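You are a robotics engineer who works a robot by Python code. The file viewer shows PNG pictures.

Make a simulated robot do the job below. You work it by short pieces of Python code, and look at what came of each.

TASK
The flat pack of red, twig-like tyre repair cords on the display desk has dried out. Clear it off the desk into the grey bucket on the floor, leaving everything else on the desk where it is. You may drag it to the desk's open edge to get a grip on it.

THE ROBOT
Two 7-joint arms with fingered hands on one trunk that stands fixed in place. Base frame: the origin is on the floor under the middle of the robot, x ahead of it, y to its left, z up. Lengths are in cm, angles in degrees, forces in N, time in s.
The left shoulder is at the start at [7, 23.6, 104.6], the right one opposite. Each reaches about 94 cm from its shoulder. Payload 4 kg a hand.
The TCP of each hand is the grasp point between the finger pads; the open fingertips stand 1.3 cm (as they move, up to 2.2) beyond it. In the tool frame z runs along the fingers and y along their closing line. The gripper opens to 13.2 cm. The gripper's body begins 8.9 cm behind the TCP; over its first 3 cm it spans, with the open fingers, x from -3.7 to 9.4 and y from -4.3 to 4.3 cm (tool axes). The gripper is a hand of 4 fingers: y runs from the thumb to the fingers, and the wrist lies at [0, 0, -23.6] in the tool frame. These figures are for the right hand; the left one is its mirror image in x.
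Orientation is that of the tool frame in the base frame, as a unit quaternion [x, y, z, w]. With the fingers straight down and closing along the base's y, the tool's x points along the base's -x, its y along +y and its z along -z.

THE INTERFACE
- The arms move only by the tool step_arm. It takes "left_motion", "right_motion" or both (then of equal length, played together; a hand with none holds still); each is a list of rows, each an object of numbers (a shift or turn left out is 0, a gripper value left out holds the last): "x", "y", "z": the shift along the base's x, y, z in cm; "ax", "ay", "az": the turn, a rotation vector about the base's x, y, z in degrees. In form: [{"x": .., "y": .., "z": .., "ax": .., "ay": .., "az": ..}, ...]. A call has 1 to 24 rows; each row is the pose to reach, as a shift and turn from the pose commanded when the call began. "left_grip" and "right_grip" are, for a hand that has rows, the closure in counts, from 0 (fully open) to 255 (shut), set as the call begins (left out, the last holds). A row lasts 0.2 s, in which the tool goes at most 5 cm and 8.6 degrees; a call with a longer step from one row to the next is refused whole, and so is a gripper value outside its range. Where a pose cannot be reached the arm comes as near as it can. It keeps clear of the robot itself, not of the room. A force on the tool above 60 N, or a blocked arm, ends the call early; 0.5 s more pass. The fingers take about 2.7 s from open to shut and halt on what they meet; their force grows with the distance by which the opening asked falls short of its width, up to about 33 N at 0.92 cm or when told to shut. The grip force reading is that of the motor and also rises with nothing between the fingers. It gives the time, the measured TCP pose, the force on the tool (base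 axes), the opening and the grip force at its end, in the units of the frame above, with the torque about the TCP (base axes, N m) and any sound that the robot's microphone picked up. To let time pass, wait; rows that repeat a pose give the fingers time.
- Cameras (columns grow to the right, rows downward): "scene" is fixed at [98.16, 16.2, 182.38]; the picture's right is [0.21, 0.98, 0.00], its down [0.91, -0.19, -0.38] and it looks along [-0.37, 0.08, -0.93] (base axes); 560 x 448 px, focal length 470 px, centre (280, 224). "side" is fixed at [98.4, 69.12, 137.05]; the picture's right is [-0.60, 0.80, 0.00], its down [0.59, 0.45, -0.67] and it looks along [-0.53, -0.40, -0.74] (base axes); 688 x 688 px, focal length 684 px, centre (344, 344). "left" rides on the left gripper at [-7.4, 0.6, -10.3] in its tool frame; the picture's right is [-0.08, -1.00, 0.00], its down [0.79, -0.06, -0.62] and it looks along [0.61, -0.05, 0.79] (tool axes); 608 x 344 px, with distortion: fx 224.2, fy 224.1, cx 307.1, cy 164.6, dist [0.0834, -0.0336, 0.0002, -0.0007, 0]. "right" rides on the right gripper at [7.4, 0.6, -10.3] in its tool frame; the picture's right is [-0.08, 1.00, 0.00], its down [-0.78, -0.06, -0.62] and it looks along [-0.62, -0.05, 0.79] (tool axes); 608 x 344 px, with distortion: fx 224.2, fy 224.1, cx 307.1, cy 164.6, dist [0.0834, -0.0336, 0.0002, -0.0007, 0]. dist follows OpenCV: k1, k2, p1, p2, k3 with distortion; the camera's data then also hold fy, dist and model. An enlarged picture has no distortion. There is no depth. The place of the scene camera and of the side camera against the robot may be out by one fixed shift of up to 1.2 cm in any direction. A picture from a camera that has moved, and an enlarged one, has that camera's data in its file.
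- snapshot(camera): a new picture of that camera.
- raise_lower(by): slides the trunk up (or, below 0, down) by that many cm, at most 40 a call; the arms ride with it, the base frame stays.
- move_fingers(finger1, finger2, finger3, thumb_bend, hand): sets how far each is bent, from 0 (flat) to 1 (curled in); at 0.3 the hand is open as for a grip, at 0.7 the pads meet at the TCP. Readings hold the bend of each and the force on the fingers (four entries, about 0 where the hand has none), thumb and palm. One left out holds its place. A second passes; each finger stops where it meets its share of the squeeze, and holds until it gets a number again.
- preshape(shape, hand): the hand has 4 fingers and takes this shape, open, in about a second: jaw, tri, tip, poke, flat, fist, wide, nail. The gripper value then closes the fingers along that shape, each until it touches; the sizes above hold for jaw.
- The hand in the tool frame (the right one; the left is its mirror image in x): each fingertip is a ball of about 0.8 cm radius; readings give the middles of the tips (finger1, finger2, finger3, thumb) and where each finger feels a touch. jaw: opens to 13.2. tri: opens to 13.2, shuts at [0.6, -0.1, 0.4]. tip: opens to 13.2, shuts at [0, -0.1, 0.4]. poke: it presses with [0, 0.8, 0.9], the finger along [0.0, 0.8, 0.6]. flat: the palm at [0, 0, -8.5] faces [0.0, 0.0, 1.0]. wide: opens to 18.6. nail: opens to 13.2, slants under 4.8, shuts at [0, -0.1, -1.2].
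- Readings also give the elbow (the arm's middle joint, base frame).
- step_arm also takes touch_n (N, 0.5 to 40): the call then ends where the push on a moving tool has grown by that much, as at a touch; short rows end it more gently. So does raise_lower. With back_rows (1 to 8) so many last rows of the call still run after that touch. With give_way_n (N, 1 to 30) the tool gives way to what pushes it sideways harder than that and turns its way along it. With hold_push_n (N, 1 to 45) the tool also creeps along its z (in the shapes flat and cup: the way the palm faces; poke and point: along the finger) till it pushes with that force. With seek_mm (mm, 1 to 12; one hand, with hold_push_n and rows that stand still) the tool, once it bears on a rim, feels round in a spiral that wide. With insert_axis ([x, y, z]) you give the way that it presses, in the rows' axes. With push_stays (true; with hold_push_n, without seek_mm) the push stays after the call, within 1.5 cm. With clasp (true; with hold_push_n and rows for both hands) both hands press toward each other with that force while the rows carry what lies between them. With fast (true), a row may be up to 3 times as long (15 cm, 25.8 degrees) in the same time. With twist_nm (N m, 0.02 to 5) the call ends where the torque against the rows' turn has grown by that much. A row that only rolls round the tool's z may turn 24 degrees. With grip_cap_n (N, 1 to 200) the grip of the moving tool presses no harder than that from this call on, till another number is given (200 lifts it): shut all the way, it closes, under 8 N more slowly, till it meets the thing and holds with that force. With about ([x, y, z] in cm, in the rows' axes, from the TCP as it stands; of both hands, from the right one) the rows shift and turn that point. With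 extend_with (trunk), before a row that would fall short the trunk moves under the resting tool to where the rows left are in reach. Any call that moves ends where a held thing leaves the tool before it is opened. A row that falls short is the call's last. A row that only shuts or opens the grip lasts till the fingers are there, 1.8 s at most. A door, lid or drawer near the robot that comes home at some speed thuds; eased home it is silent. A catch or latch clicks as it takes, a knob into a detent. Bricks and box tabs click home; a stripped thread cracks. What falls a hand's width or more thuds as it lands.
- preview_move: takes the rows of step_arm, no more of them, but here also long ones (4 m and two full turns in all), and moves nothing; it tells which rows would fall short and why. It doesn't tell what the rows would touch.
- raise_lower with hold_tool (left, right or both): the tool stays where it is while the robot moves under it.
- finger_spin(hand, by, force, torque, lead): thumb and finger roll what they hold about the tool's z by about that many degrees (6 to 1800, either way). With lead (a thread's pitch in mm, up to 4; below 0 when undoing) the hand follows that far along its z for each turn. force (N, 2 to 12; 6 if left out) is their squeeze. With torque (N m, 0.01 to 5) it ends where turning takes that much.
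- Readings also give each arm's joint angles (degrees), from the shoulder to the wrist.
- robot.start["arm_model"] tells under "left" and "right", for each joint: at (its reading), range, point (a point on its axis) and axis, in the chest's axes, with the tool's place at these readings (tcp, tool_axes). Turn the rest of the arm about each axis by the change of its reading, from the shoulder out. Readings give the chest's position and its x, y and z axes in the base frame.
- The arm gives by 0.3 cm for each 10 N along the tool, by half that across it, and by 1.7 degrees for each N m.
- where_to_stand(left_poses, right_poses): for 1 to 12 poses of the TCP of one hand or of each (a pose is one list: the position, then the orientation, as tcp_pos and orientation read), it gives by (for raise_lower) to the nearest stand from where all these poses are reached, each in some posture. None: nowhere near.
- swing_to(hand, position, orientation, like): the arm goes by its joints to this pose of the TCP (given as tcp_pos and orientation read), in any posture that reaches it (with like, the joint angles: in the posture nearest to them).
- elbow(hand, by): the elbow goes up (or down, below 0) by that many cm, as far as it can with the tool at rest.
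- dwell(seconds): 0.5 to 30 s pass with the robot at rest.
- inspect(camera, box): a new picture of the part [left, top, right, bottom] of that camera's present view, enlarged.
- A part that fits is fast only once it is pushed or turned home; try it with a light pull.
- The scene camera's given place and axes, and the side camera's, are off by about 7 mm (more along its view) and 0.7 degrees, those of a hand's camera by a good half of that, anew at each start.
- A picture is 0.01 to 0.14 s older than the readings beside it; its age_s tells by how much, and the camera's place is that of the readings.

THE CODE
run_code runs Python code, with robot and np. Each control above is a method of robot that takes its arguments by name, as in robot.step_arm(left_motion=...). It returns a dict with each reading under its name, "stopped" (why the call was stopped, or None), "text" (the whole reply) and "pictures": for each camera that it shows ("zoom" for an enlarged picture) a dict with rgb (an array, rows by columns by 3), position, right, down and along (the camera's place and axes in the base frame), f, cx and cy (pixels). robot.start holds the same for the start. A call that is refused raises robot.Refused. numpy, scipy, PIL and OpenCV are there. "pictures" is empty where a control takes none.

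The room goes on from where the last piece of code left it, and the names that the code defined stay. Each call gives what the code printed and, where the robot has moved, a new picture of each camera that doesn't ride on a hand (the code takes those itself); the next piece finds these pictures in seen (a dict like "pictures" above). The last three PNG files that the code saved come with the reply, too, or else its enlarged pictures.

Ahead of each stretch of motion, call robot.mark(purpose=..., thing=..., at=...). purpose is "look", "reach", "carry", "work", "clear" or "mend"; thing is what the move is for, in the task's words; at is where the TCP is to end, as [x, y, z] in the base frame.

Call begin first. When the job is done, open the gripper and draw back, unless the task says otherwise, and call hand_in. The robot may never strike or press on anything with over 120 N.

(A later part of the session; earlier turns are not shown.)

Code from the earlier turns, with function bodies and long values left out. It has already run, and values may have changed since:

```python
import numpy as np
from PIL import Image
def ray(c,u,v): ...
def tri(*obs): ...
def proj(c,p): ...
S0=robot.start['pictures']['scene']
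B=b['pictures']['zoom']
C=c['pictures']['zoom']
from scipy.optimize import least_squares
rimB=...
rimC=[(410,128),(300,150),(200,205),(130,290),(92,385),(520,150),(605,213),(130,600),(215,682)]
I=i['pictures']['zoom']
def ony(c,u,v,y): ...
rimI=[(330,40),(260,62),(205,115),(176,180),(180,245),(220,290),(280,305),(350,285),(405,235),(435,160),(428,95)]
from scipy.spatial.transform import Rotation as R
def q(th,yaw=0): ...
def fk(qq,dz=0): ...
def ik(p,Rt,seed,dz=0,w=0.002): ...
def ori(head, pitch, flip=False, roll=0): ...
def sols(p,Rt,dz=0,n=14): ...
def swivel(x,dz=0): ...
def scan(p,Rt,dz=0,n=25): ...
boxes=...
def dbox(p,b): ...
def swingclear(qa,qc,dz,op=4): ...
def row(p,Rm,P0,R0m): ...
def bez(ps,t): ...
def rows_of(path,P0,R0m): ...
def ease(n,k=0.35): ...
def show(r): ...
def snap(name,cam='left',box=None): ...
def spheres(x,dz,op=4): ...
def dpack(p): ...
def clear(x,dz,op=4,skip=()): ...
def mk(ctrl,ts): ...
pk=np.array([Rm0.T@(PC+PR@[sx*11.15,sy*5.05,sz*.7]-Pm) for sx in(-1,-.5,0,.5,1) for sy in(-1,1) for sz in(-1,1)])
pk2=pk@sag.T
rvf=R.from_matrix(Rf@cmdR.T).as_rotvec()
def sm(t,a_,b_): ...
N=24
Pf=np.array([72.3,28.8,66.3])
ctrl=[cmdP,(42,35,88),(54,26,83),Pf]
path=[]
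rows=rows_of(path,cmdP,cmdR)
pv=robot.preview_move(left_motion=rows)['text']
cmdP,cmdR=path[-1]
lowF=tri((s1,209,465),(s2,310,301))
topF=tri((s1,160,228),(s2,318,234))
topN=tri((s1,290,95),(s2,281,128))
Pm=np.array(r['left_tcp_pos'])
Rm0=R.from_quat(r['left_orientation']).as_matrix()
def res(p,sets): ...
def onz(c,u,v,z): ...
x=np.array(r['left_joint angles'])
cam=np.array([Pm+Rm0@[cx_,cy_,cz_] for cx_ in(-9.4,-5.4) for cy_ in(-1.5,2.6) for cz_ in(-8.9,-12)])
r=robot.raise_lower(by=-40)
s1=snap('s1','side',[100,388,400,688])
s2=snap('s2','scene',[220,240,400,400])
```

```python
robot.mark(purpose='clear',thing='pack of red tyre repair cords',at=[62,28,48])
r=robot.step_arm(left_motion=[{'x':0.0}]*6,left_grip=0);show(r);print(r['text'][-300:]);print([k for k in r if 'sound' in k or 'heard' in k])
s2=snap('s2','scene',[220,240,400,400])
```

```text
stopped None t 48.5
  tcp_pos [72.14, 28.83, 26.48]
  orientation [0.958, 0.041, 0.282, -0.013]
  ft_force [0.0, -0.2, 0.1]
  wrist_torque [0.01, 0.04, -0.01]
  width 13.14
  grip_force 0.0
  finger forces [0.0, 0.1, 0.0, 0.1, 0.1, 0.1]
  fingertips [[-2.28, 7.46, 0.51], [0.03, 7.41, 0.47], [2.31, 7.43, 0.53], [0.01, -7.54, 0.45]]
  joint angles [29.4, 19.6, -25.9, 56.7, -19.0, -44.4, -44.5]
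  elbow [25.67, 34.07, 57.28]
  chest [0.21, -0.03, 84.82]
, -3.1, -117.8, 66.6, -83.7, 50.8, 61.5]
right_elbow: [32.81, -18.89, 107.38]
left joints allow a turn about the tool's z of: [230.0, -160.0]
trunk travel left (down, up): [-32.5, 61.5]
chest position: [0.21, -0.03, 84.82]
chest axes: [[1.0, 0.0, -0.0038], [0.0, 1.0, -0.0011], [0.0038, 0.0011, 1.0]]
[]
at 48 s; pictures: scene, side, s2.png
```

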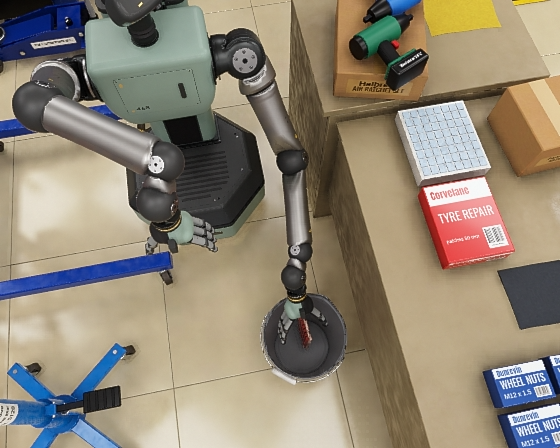

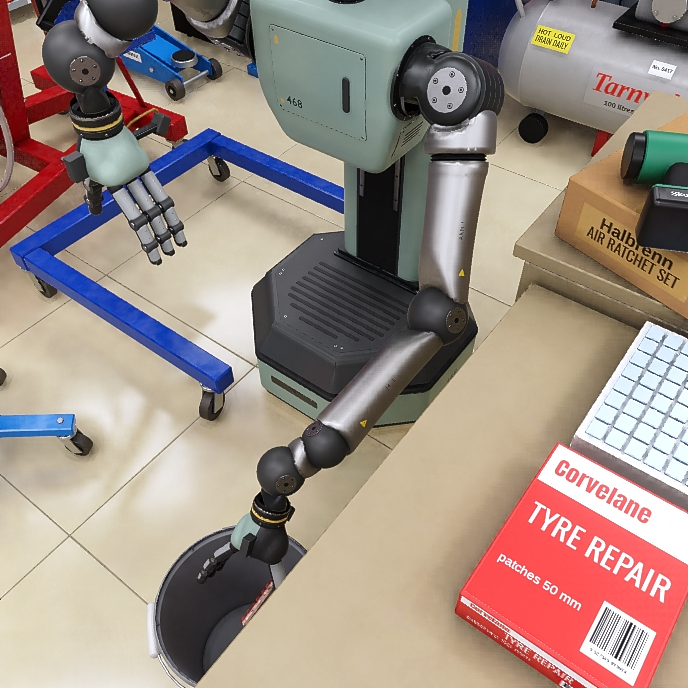

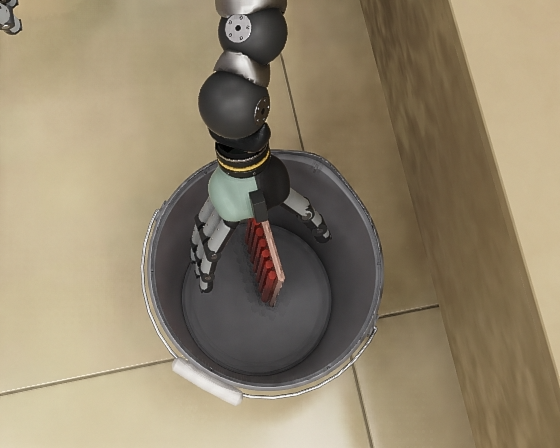

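```python
robot.mark(purpose='clear',thing='grey bucket',at=[72.2,28.8,46.5])
r=robot.raise_lower(by=20);show(r)
s2=snap('s2','scene',[240,270,380,410]);s1=snap('s1','side',[130,488,330,688])
fin=robot.snapshot(camera='scene')['pictures']['scene']['rgb']
d_=np.abs(fin.astype(int)-S0['rgb'].astype(int)).max(2).clip(0,255).astype(np.uint8)
Image.fromarray(np.hstack([fin,np.dstack([np.clip(d_.astype(int)*3,0,255).astype(np.uint8)]*3)])).save('diff.png')
```

```text
stopped None t 51.5
  tcp_pos [72.23, 28.72, 46.65]
  orientation [0.958, 0.041, 0.282, -0.013]
  ft_force [-0.8, -0.1, 0.2]
  wrist_torque [0.01, 0.01, -0.01]
  width 13.14
  grip_force 0.1
  finger forces [0.0, 0.0, 0.0, 0.0, 0.1, 0.1]
  fingertips [[-2.28, 7.46, 0.51], [0.03, 7.41, 0.47], [2.31, 7.43, 0.53], [0.01, -7.54, 0.45]]
  joint angles [29.3, 19.8, -25.8, 57.7, -19.4, -45.1, -44.0]
  elbow [25.78, 34.2, 76.92]
  chest [0.52, 0.18, 104.38]
at 52 s; pictures: scene, side, s2.png, s1.png, diff.png
```

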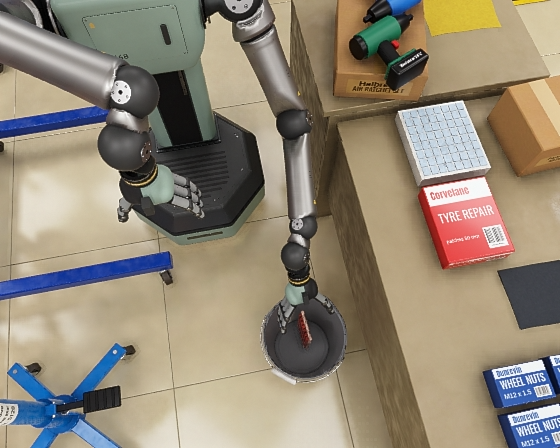

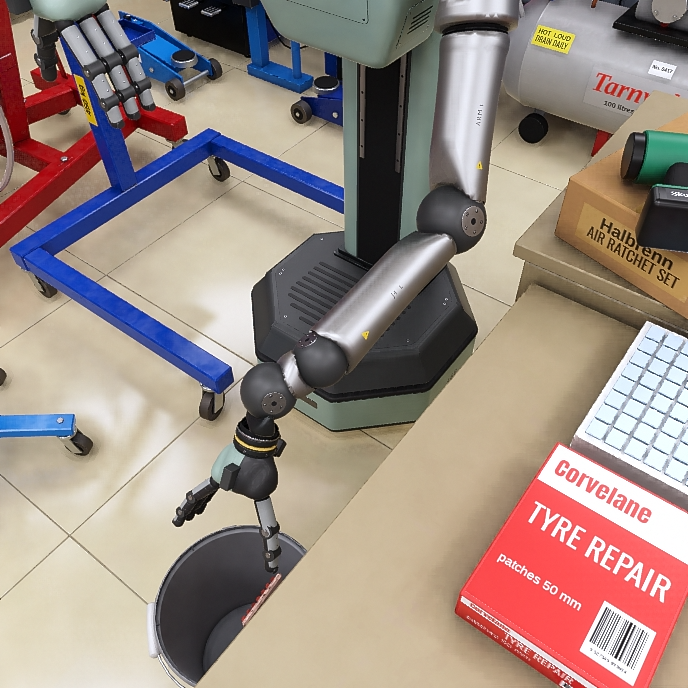

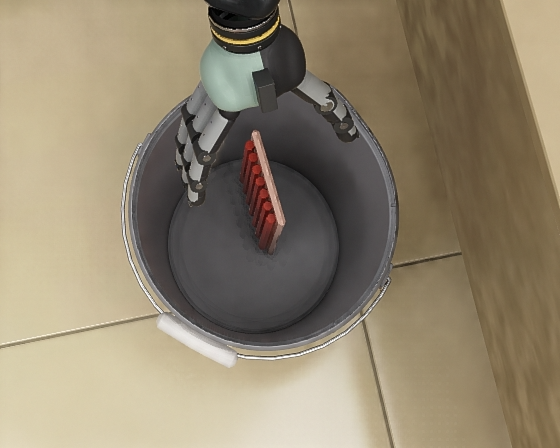

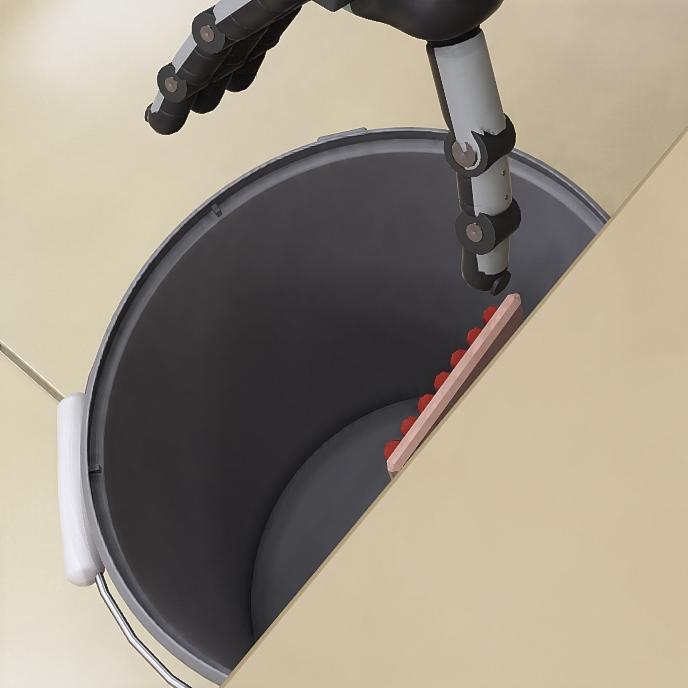

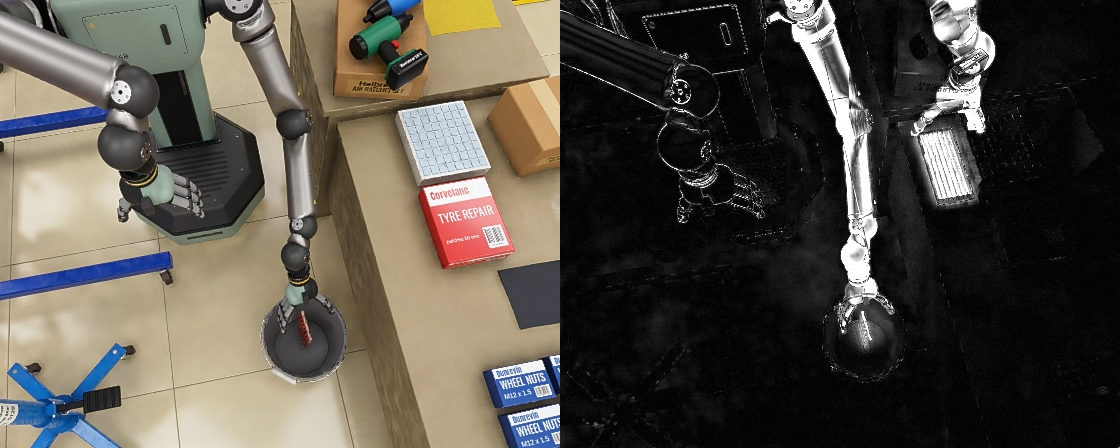

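```python
print('top corners',tri((s1,516,296),(s2,256,131)),tri((s1,394,467),(s2,283,224)))
```

```text
top corners (array([66.5 , 30.65, 23.83]), [0.68, 0.68]) (array([76.3 , 31.28, 23.11]), [0.79, 0.79])
at 52 s; pictures: none, as the robot has not moved
```

Request:
hand_in()

```text
Handed in.
```

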